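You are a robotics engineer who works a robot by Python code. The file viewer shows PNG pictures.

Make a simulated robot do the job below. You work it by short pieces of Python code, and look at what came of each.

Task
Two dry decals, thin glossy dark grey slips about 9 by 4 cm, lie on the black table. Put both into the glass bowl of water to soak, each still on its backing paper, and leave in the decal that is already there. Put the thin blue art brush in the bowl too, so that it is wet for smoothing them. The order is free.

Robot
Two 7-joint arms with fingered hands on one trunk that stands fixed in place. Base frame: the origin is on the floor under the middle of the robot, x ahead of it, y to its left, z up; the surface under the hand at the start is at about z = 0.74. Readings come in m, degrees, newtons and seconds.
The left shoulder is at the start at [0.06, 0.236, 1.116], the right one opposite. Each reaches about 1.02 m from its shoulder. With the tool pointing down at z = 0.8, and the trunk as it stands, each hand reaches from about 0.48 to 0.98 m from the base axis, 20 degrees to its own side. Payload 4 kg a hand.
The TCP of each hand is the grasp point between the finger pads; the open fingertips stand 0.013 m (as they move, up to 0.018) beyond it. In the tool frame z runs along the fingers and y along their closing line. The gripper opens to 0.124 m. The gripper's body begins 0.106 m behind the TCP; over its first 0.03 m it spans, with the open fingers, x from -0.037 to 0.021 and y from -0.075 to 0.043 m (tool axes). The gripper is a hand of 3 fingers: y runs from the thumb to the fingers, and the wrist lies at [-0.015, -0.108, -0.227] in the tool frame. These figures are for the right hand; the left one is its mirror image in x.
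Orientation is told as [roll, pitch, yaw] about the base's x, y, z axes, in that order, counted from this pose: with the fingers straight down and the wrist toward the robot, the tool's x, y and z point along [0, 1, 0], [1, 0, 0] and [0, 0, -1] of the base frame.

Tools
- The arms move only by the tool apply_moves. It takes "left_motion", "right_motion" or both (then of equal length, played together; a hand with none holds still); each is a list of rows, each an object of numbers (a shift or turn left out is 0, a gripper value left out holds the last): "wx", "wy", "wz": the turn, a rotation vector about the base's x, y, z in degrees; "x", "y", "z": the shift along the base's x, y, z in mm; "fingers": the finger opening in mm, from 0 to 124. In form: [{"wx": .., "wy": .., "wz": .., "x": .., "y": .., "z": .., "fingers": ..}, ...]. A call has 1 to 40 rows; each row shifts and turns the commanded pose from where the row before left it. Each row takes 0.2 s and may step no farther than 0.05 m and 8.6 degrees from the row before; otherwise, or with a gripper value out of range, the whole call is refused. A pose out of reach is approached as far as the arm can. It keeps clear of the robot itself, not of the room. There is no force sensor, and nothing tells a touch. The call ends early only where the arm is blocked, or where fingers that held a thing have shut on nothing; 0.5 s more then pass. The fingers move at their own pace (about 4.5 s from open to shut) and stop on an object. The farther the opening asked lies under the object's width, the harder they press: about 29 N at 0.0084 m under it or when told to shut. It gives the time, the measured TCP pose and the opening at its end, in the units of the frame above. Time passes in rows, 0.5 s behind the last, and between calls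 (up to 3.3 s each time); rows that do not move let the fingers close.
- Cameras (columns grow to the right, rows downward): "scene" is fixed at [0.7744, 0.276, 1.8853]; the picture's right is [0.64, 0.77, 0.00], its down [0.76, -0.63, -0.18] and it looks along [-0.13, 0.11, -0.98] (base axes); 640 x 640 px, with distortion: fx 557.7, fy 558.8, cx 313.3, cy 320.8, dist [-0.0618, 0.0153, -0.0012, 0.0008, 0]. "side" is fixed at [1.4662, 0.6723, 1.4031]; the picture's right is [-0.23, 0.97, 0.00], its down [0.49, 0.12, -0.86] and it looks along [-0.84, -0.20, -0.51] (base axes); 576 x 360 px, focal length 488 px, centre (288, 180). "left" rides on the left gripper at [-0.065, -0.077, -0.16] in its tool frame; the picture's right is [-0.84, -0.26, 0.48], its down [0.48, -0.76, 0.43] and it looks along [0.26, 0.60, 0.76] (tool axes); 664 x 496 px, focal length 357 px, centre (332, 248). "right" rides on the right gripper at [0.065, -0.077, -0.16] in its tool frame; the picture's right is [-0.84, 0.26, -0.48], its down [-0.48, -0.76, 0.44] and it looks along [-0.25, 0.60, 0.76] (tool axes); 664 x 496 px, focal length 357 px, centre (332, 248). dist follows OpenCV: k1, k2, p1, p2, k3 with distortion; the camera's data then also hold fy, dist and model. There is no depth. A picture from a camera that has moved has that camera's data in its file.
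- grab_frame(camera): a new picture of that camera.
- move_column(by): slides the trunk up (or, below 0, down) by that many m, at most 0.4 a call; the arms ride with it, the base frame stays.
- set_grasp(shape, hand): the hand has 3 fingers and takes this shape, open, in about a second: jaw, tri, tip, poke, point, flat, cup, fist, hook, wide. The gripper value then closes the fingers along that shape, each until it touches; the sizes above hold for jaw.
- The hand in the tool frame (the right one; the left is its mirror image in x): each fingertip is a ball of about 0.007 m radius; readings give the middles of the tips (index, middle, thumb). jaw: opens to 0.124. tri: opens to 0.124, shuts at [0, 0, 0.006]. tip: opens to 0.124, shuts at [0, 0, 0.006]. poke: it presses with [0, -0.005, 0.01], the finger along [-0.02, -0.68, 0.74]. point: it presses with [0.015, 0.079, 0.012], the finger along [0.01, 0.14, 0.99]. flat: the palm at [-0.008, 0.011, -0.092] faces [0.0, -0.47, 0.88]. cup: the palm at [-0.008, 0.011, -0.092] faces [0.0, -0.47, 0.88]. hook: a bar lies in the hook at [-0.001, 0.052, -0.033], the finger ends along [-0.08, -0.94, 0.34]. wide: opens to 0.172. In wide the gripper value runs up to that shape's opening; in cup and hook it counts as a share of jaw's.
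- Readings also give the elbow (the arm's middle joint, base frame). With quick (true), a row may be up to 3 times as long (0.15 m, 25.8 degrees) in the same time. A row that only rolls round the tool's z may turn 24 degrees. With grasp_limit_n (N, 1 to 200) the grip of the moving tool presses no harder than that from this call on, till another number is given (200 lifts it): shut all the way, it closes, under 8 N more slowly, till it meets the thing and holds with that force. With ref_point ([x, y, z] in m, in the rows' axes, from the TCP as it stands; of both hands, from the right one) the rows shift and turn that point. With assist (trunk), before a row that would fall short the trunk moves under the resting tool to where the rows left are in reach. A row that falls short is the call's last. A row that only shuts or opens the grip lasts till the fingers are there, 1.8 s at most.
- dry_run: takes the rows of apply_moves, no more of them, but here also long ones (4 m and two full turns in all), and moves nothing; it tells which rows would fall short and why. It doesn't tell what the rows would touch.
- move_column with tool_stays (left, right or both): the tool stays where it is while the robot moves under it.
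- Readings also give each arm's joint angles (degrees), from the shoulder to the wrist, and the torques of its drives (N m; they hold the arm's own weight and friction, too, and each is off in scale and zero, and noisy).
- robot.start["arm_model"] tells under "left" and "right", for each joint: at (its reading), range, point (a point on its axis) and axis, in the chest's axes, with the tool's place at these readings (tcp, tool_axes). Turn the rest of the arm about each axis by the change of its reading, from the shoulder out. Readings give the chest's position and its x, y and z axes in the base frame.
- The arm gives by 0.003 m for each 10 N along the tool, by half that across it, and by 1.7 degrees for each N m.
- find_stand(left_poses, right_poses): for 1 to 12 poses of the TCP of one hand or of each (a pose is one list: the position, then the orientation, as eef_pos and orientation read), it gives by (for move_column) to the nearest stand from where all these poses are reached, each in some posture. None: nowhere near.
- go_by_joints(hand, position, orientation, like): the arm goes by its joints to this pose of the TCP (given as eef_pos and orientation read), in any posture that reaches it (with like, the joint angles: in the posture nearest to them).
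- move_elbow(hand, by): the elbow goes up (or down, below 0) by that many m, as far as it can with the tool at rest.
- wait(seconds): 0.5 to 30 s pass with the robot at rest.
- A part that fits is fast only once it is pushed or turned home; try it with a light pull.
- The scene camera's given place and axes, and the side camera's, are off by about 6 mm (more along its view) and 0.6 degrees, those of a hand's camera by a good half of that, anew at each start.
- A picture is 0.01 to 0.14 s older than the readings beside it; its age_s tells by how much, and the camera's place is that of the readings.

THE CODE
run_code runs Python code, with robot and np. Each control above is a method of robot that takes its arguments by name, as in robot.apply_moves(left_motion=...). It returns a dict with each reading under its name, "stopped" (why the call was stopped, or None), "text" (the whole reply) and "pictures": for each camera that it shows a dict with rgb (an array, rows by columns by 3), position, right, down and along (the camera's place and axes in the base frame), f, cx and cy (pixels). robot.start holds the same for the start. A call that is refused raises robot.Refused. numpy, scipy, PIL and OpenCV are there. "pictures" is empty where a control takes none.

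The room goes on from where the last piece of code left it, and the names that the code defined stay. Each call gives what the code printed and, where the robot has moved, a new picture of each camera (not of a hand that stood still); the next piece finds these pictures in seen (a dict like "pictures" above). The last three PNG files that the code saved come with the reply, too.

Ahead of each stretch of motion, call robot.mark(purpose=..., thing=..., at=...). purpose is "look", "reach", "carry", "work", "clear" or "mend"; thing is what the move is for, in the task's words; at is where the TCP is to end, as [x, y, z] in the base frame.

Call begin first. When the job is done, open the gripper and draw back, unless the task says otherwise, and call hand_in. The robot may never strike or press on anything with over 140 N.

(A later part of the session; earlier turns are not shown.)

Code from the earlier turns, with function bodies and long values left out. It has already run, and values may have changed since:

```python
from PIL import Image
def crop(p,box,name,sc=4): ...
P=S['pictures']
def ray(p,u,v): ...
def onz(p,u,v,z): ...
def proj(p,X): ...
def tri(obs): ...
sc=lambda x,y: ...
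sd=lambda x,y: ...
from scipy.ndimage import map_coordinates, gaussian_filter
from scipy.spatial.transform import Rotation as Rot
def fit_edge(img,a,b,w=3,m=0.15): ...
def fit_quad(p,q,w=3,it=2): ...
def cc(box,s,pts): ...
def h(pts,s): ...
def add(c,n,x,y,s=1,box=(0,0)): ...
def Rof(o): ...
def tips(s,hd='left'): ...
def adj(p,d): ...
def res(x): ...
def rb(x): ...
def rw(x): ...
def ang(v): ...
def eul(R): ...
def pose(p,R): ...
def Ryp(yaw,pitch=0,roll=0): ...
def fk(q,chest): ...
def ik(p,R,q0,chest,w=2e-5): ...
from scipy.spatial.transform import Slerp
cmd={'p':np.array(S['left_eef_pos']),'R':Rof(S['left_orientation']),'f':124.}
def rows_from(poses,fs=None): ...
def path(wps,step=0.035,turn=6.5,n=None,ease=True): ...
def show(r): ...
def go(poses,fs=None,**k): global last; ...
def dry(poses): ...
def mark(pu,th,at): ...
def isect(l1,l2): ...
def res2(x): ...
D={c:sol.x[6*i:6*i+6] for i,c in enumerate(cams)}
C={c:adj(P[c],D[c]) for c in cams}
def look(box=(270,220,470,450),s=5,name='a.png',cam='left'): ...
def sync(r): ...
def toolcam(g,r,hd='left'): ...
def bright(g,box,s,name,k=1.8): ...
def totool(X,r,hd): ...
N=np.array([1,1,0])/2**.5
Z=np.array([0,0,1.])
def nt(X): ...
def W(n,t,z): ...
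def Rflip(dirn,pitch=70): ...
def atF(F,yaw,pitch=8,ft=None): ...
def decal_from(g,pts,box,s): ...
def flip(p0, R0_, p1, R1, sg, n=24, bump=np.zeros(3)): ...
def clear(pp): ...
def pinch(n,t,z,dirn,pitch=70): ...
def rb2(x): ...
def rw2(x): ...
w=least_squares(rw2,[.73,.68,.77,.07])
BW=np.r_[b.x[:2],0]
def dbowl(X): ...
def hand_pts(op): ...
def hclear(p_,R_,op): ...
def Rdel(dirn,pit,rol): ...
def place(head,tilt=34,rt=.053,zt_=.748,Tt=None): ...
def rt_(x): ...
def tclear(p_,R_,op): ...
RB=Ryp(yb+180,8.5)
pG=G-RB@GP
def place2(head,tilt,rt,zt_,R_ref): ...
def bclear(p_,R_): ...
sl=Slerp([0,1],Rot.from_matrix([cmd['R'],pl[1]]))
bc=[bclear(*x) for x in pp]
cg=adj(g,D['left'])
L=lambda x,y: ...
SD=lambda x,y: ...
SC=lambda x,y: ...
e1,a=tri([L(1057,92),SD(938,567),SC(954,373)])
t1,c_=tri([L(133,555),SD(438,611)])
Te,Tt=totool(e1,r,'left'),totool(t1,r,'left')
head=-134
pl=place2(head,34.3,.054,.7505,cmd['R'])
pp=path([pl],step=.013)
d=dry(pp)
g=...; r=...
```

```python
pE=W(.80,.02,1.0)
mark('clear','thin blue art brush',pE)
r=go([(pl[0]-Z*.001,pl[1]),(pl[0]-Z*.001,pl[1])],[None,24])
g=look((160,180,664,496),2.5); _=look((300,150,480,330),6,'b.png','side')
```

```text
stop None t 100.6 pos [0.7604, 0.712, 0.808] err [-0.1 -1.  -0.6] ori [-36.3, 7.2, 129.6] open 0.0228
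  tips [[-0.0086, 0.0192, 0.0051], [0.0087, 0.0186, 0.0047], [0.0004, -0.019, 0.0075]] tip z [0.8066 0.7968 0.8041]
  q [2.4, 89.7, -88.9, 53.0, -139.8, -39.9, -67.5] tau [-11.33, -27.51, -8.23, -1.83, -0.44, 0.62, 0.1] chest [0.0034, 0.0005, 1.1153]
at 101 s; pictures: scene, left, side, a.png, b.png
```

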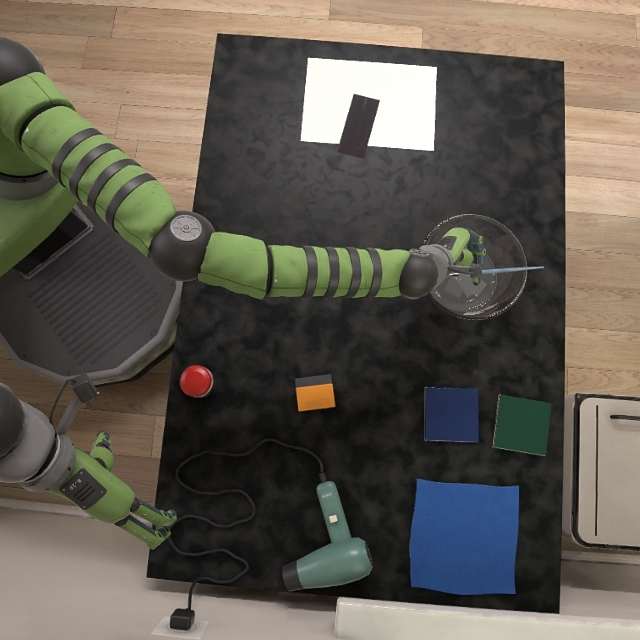

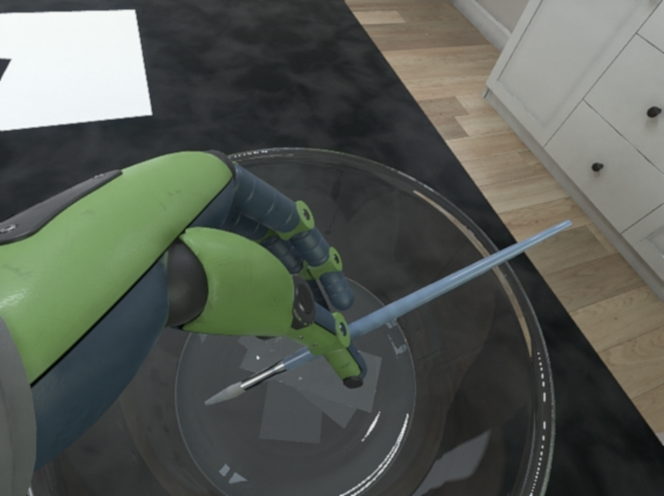

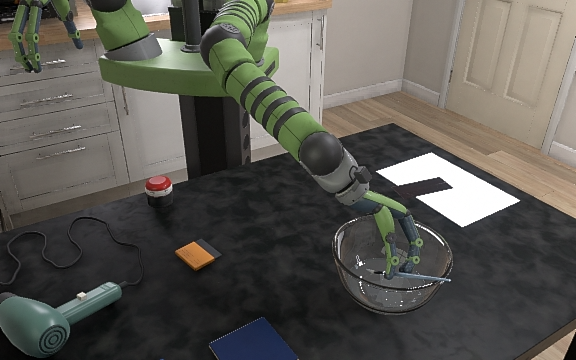

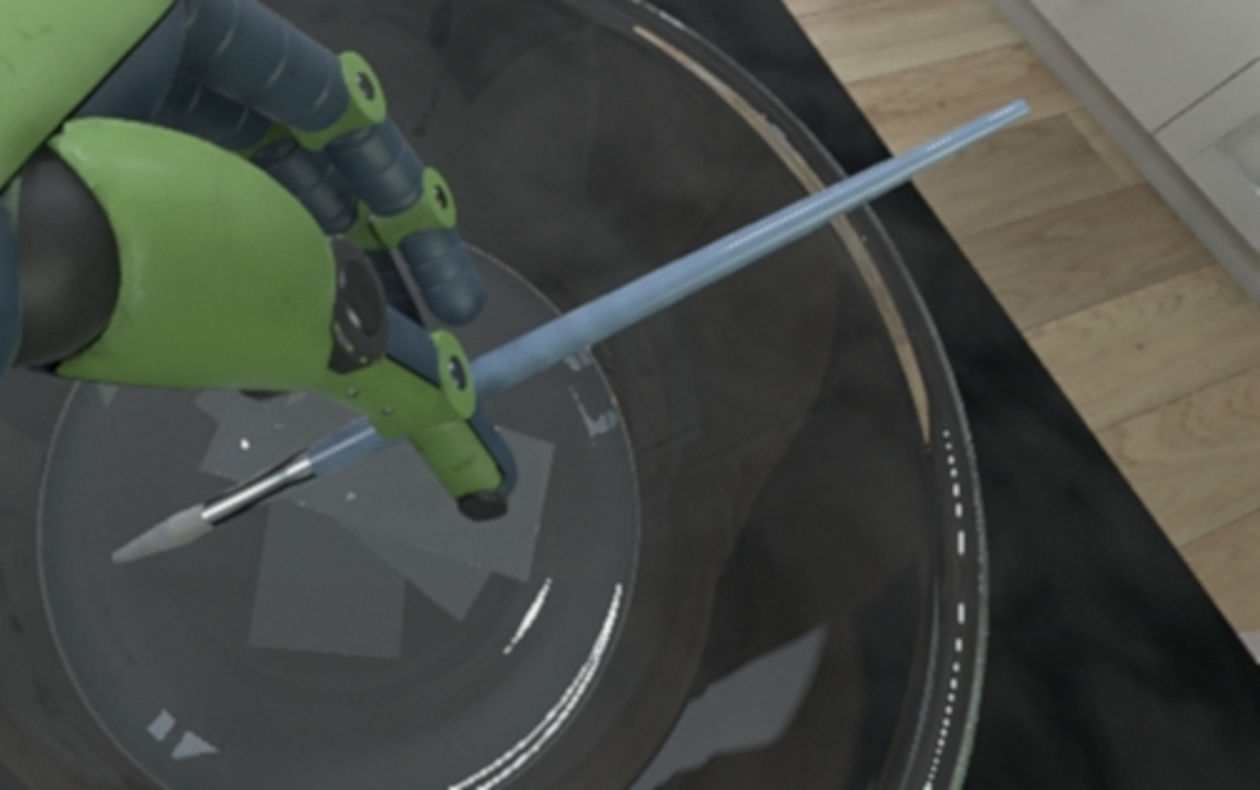

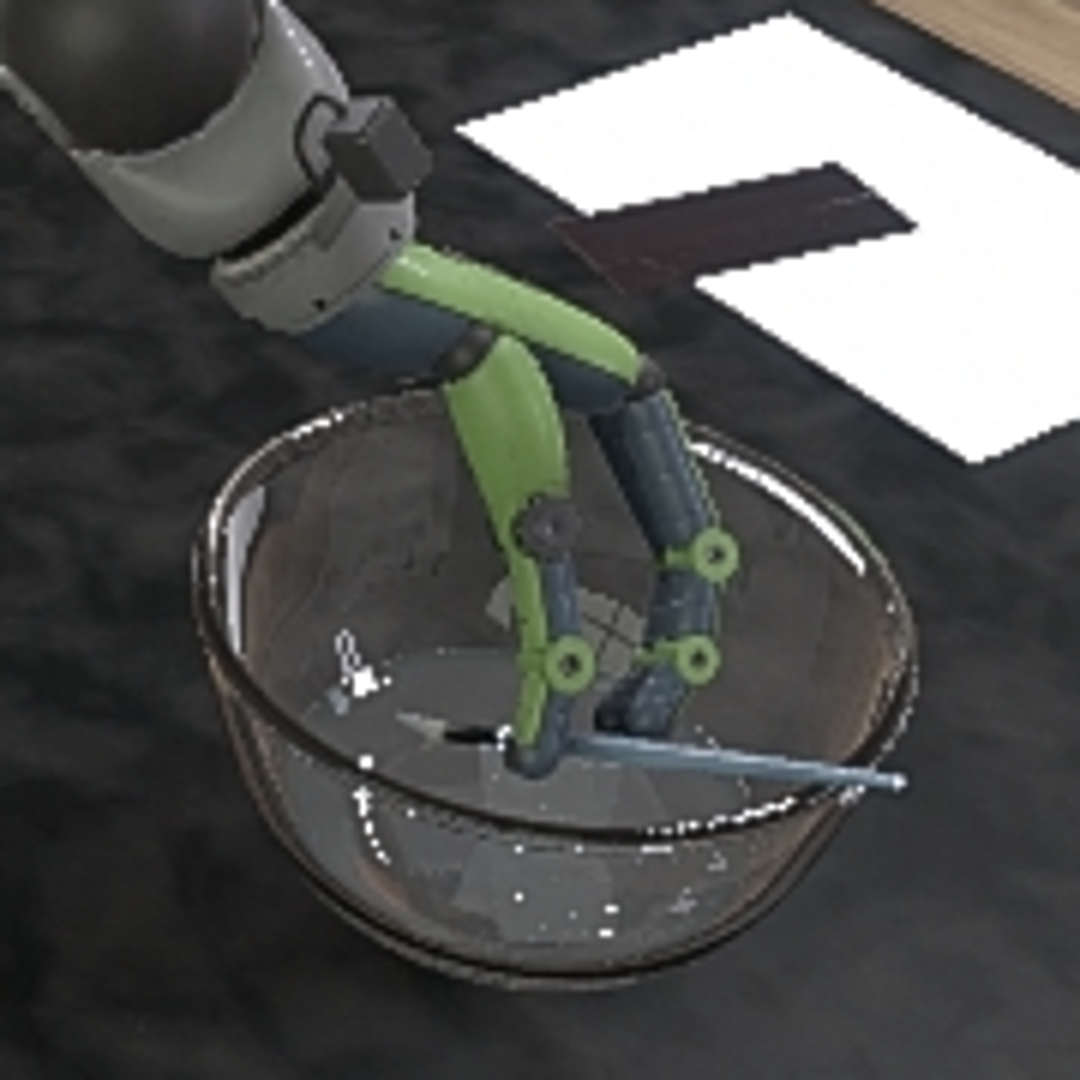

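```python
R_=pl[1];pE=W(.84,-.02,1.0)
pp=path([(cmd['p']+W(-.012,0,.04),R_),(cmd['p']+W(-.05,0,.125),R_),(pE,R_)],step=.028)
fs=[None if p_[2]<.875 else 124 for p_,_ in pp]
cl=[hclear(*x,.024 if f is None else .07) for x,f in zip(pp,fs)];d=dry(pp);print(cl,d)
if d.startswith('every') and min(cl)>10:
    mark('clear','thin blue art brush',pE)
    r=go(pp,fs)
    gs=look((400,195,560,335),6,'a.png','scene'); gd=look((300,170,480,330),6,'b.png','side'); g=look((330,200,664,496),3,'c.png')
```

```text
[22, 25, 35, 45, 61, 75, 86, 95, 106, 119, 135, 148, 155] every row is in reach
left fingertips at the last pose, as now bent (base frame): [[0.603, 0.6, 0.997], [0.593, 0.59, 0.988], [0.624, 0.567, 0.995]]
stop None t 104.1 pos [0.6072, 0.5795, 0.9995] err [-0.9 -0.3 -0.5] ori [-36.2, 7.1, 129.7] open 0.1168
  tips [[-0.0078, 0.0687, 0.0045], [0.0091, 0.0693, 0.005], [0.0005, -0.0679, 0.0017]] tip z [0.992  0.9816 1.0062]
  q [-36.1, 71.6, -93.9, 106.2, -141.8, -29.2, -86.8] tau [-8.58, -17.41, -9.36, -3.57, -0.2, 0.91, 0.04] chest [0.0026, 0.0003, 1.1153]
at 105 s; pictures: scene, left, side, a.png, b.png, c.png
```

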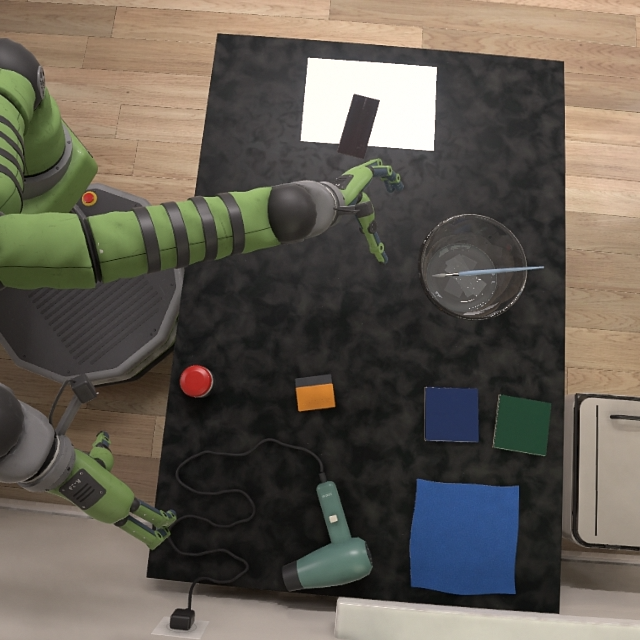

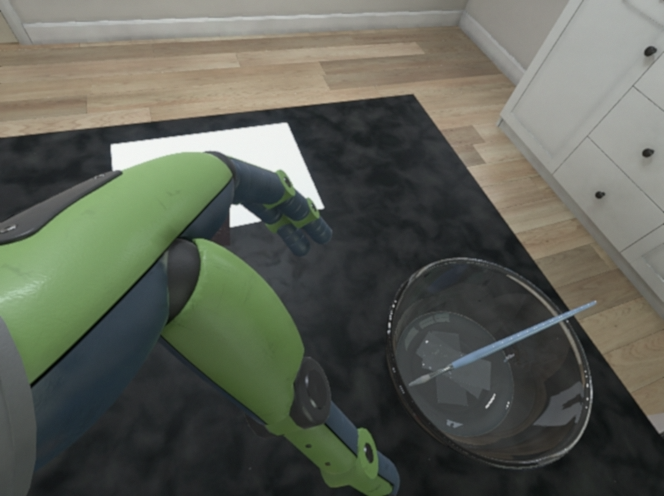

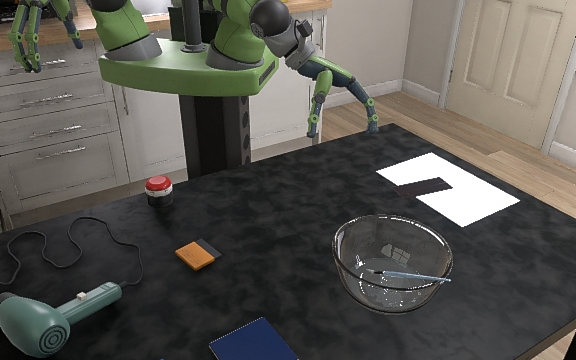

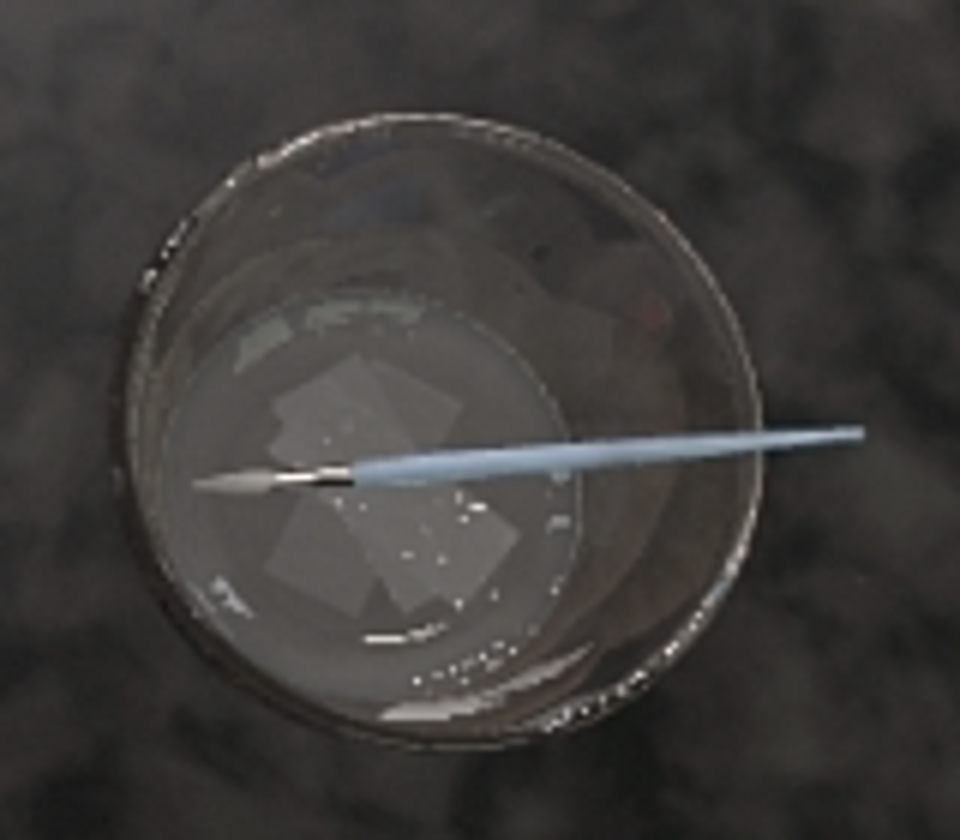

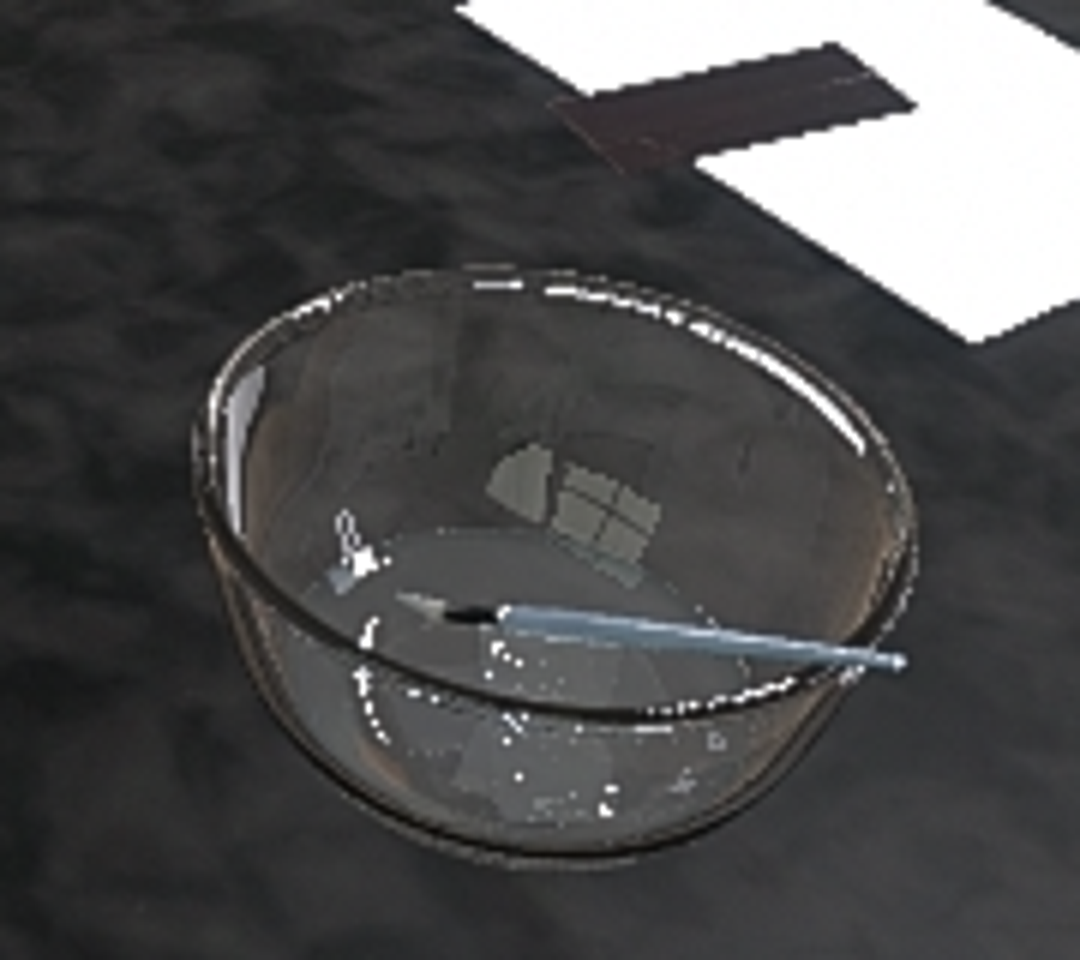

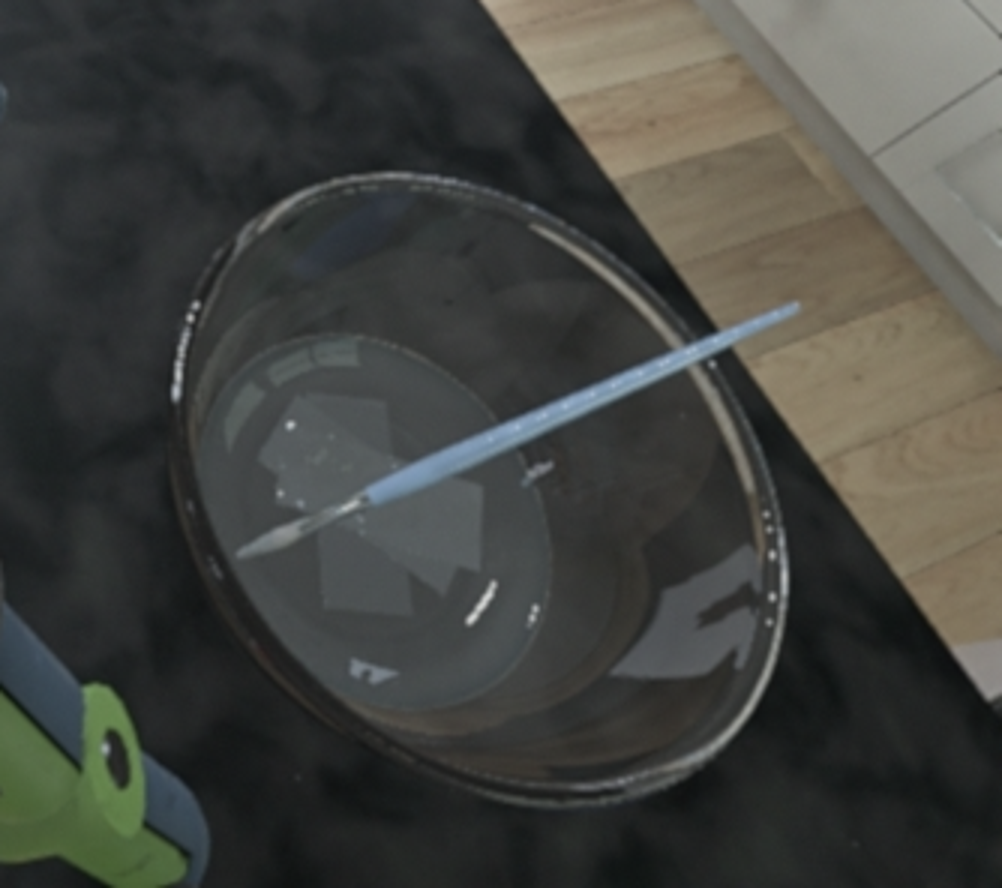

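```python
X,e=tri([(C['scene'],*cc((400,195),6,[(190,486)])[0]),(C['side'],*cc((300,170),6,[(395,596)])[0]),(adj(g,D['left']),*cc((330,200),3,[(236,556)])[0])]);print('bristle tip',X,e,'water',w.x[2])
dd=np.abs(gaussian_filter(gs['rgb'].astype(float),(1,1,0))-gaussian_filter(P['scene']['rgb'].astype(float),(1,1,0))).max(2)
Image.fromarray(np.clip(dd*4,0,255).astype(np.uint8)).resize((960,960)).save('a.png')
```

```text
bristle tip [0.7074 0.6571 0.7507] [0.0013, 0.0007, 0.0011] water 0.7618330638921846
at 105 s; pictures: a.png
```

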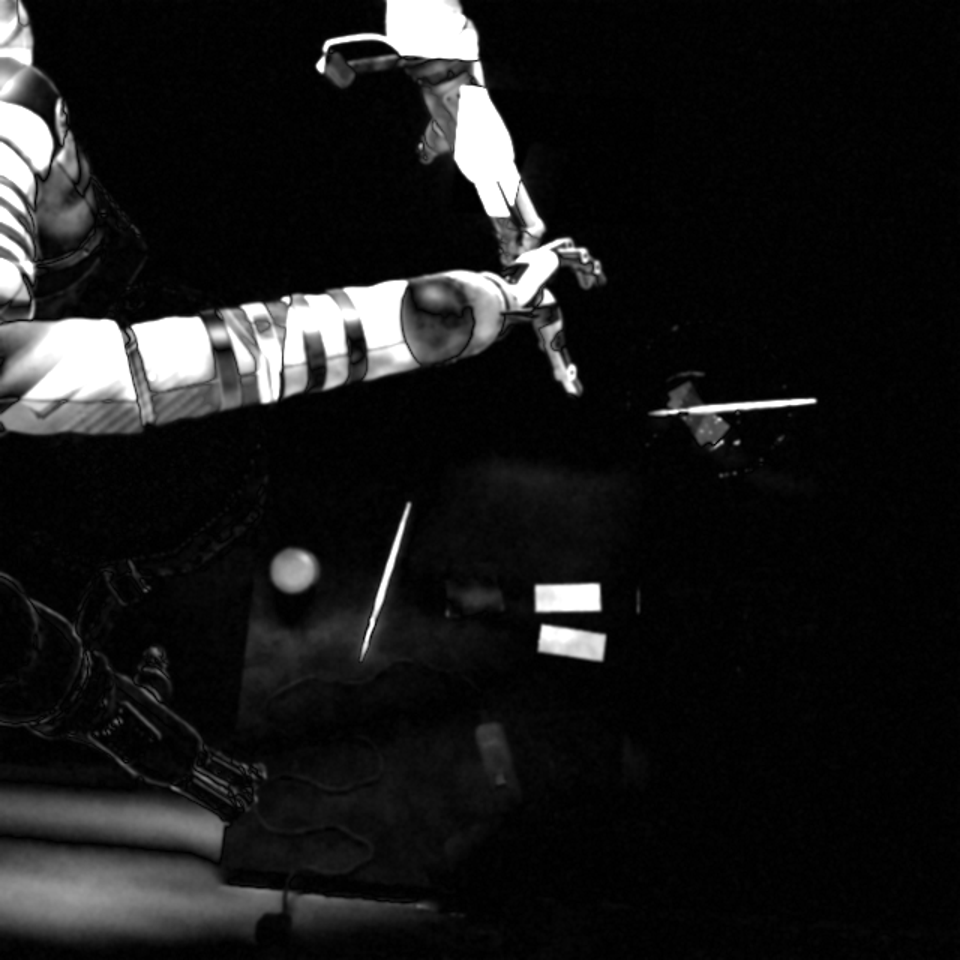

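Request:
hand_in()

```text
Handed in.
```

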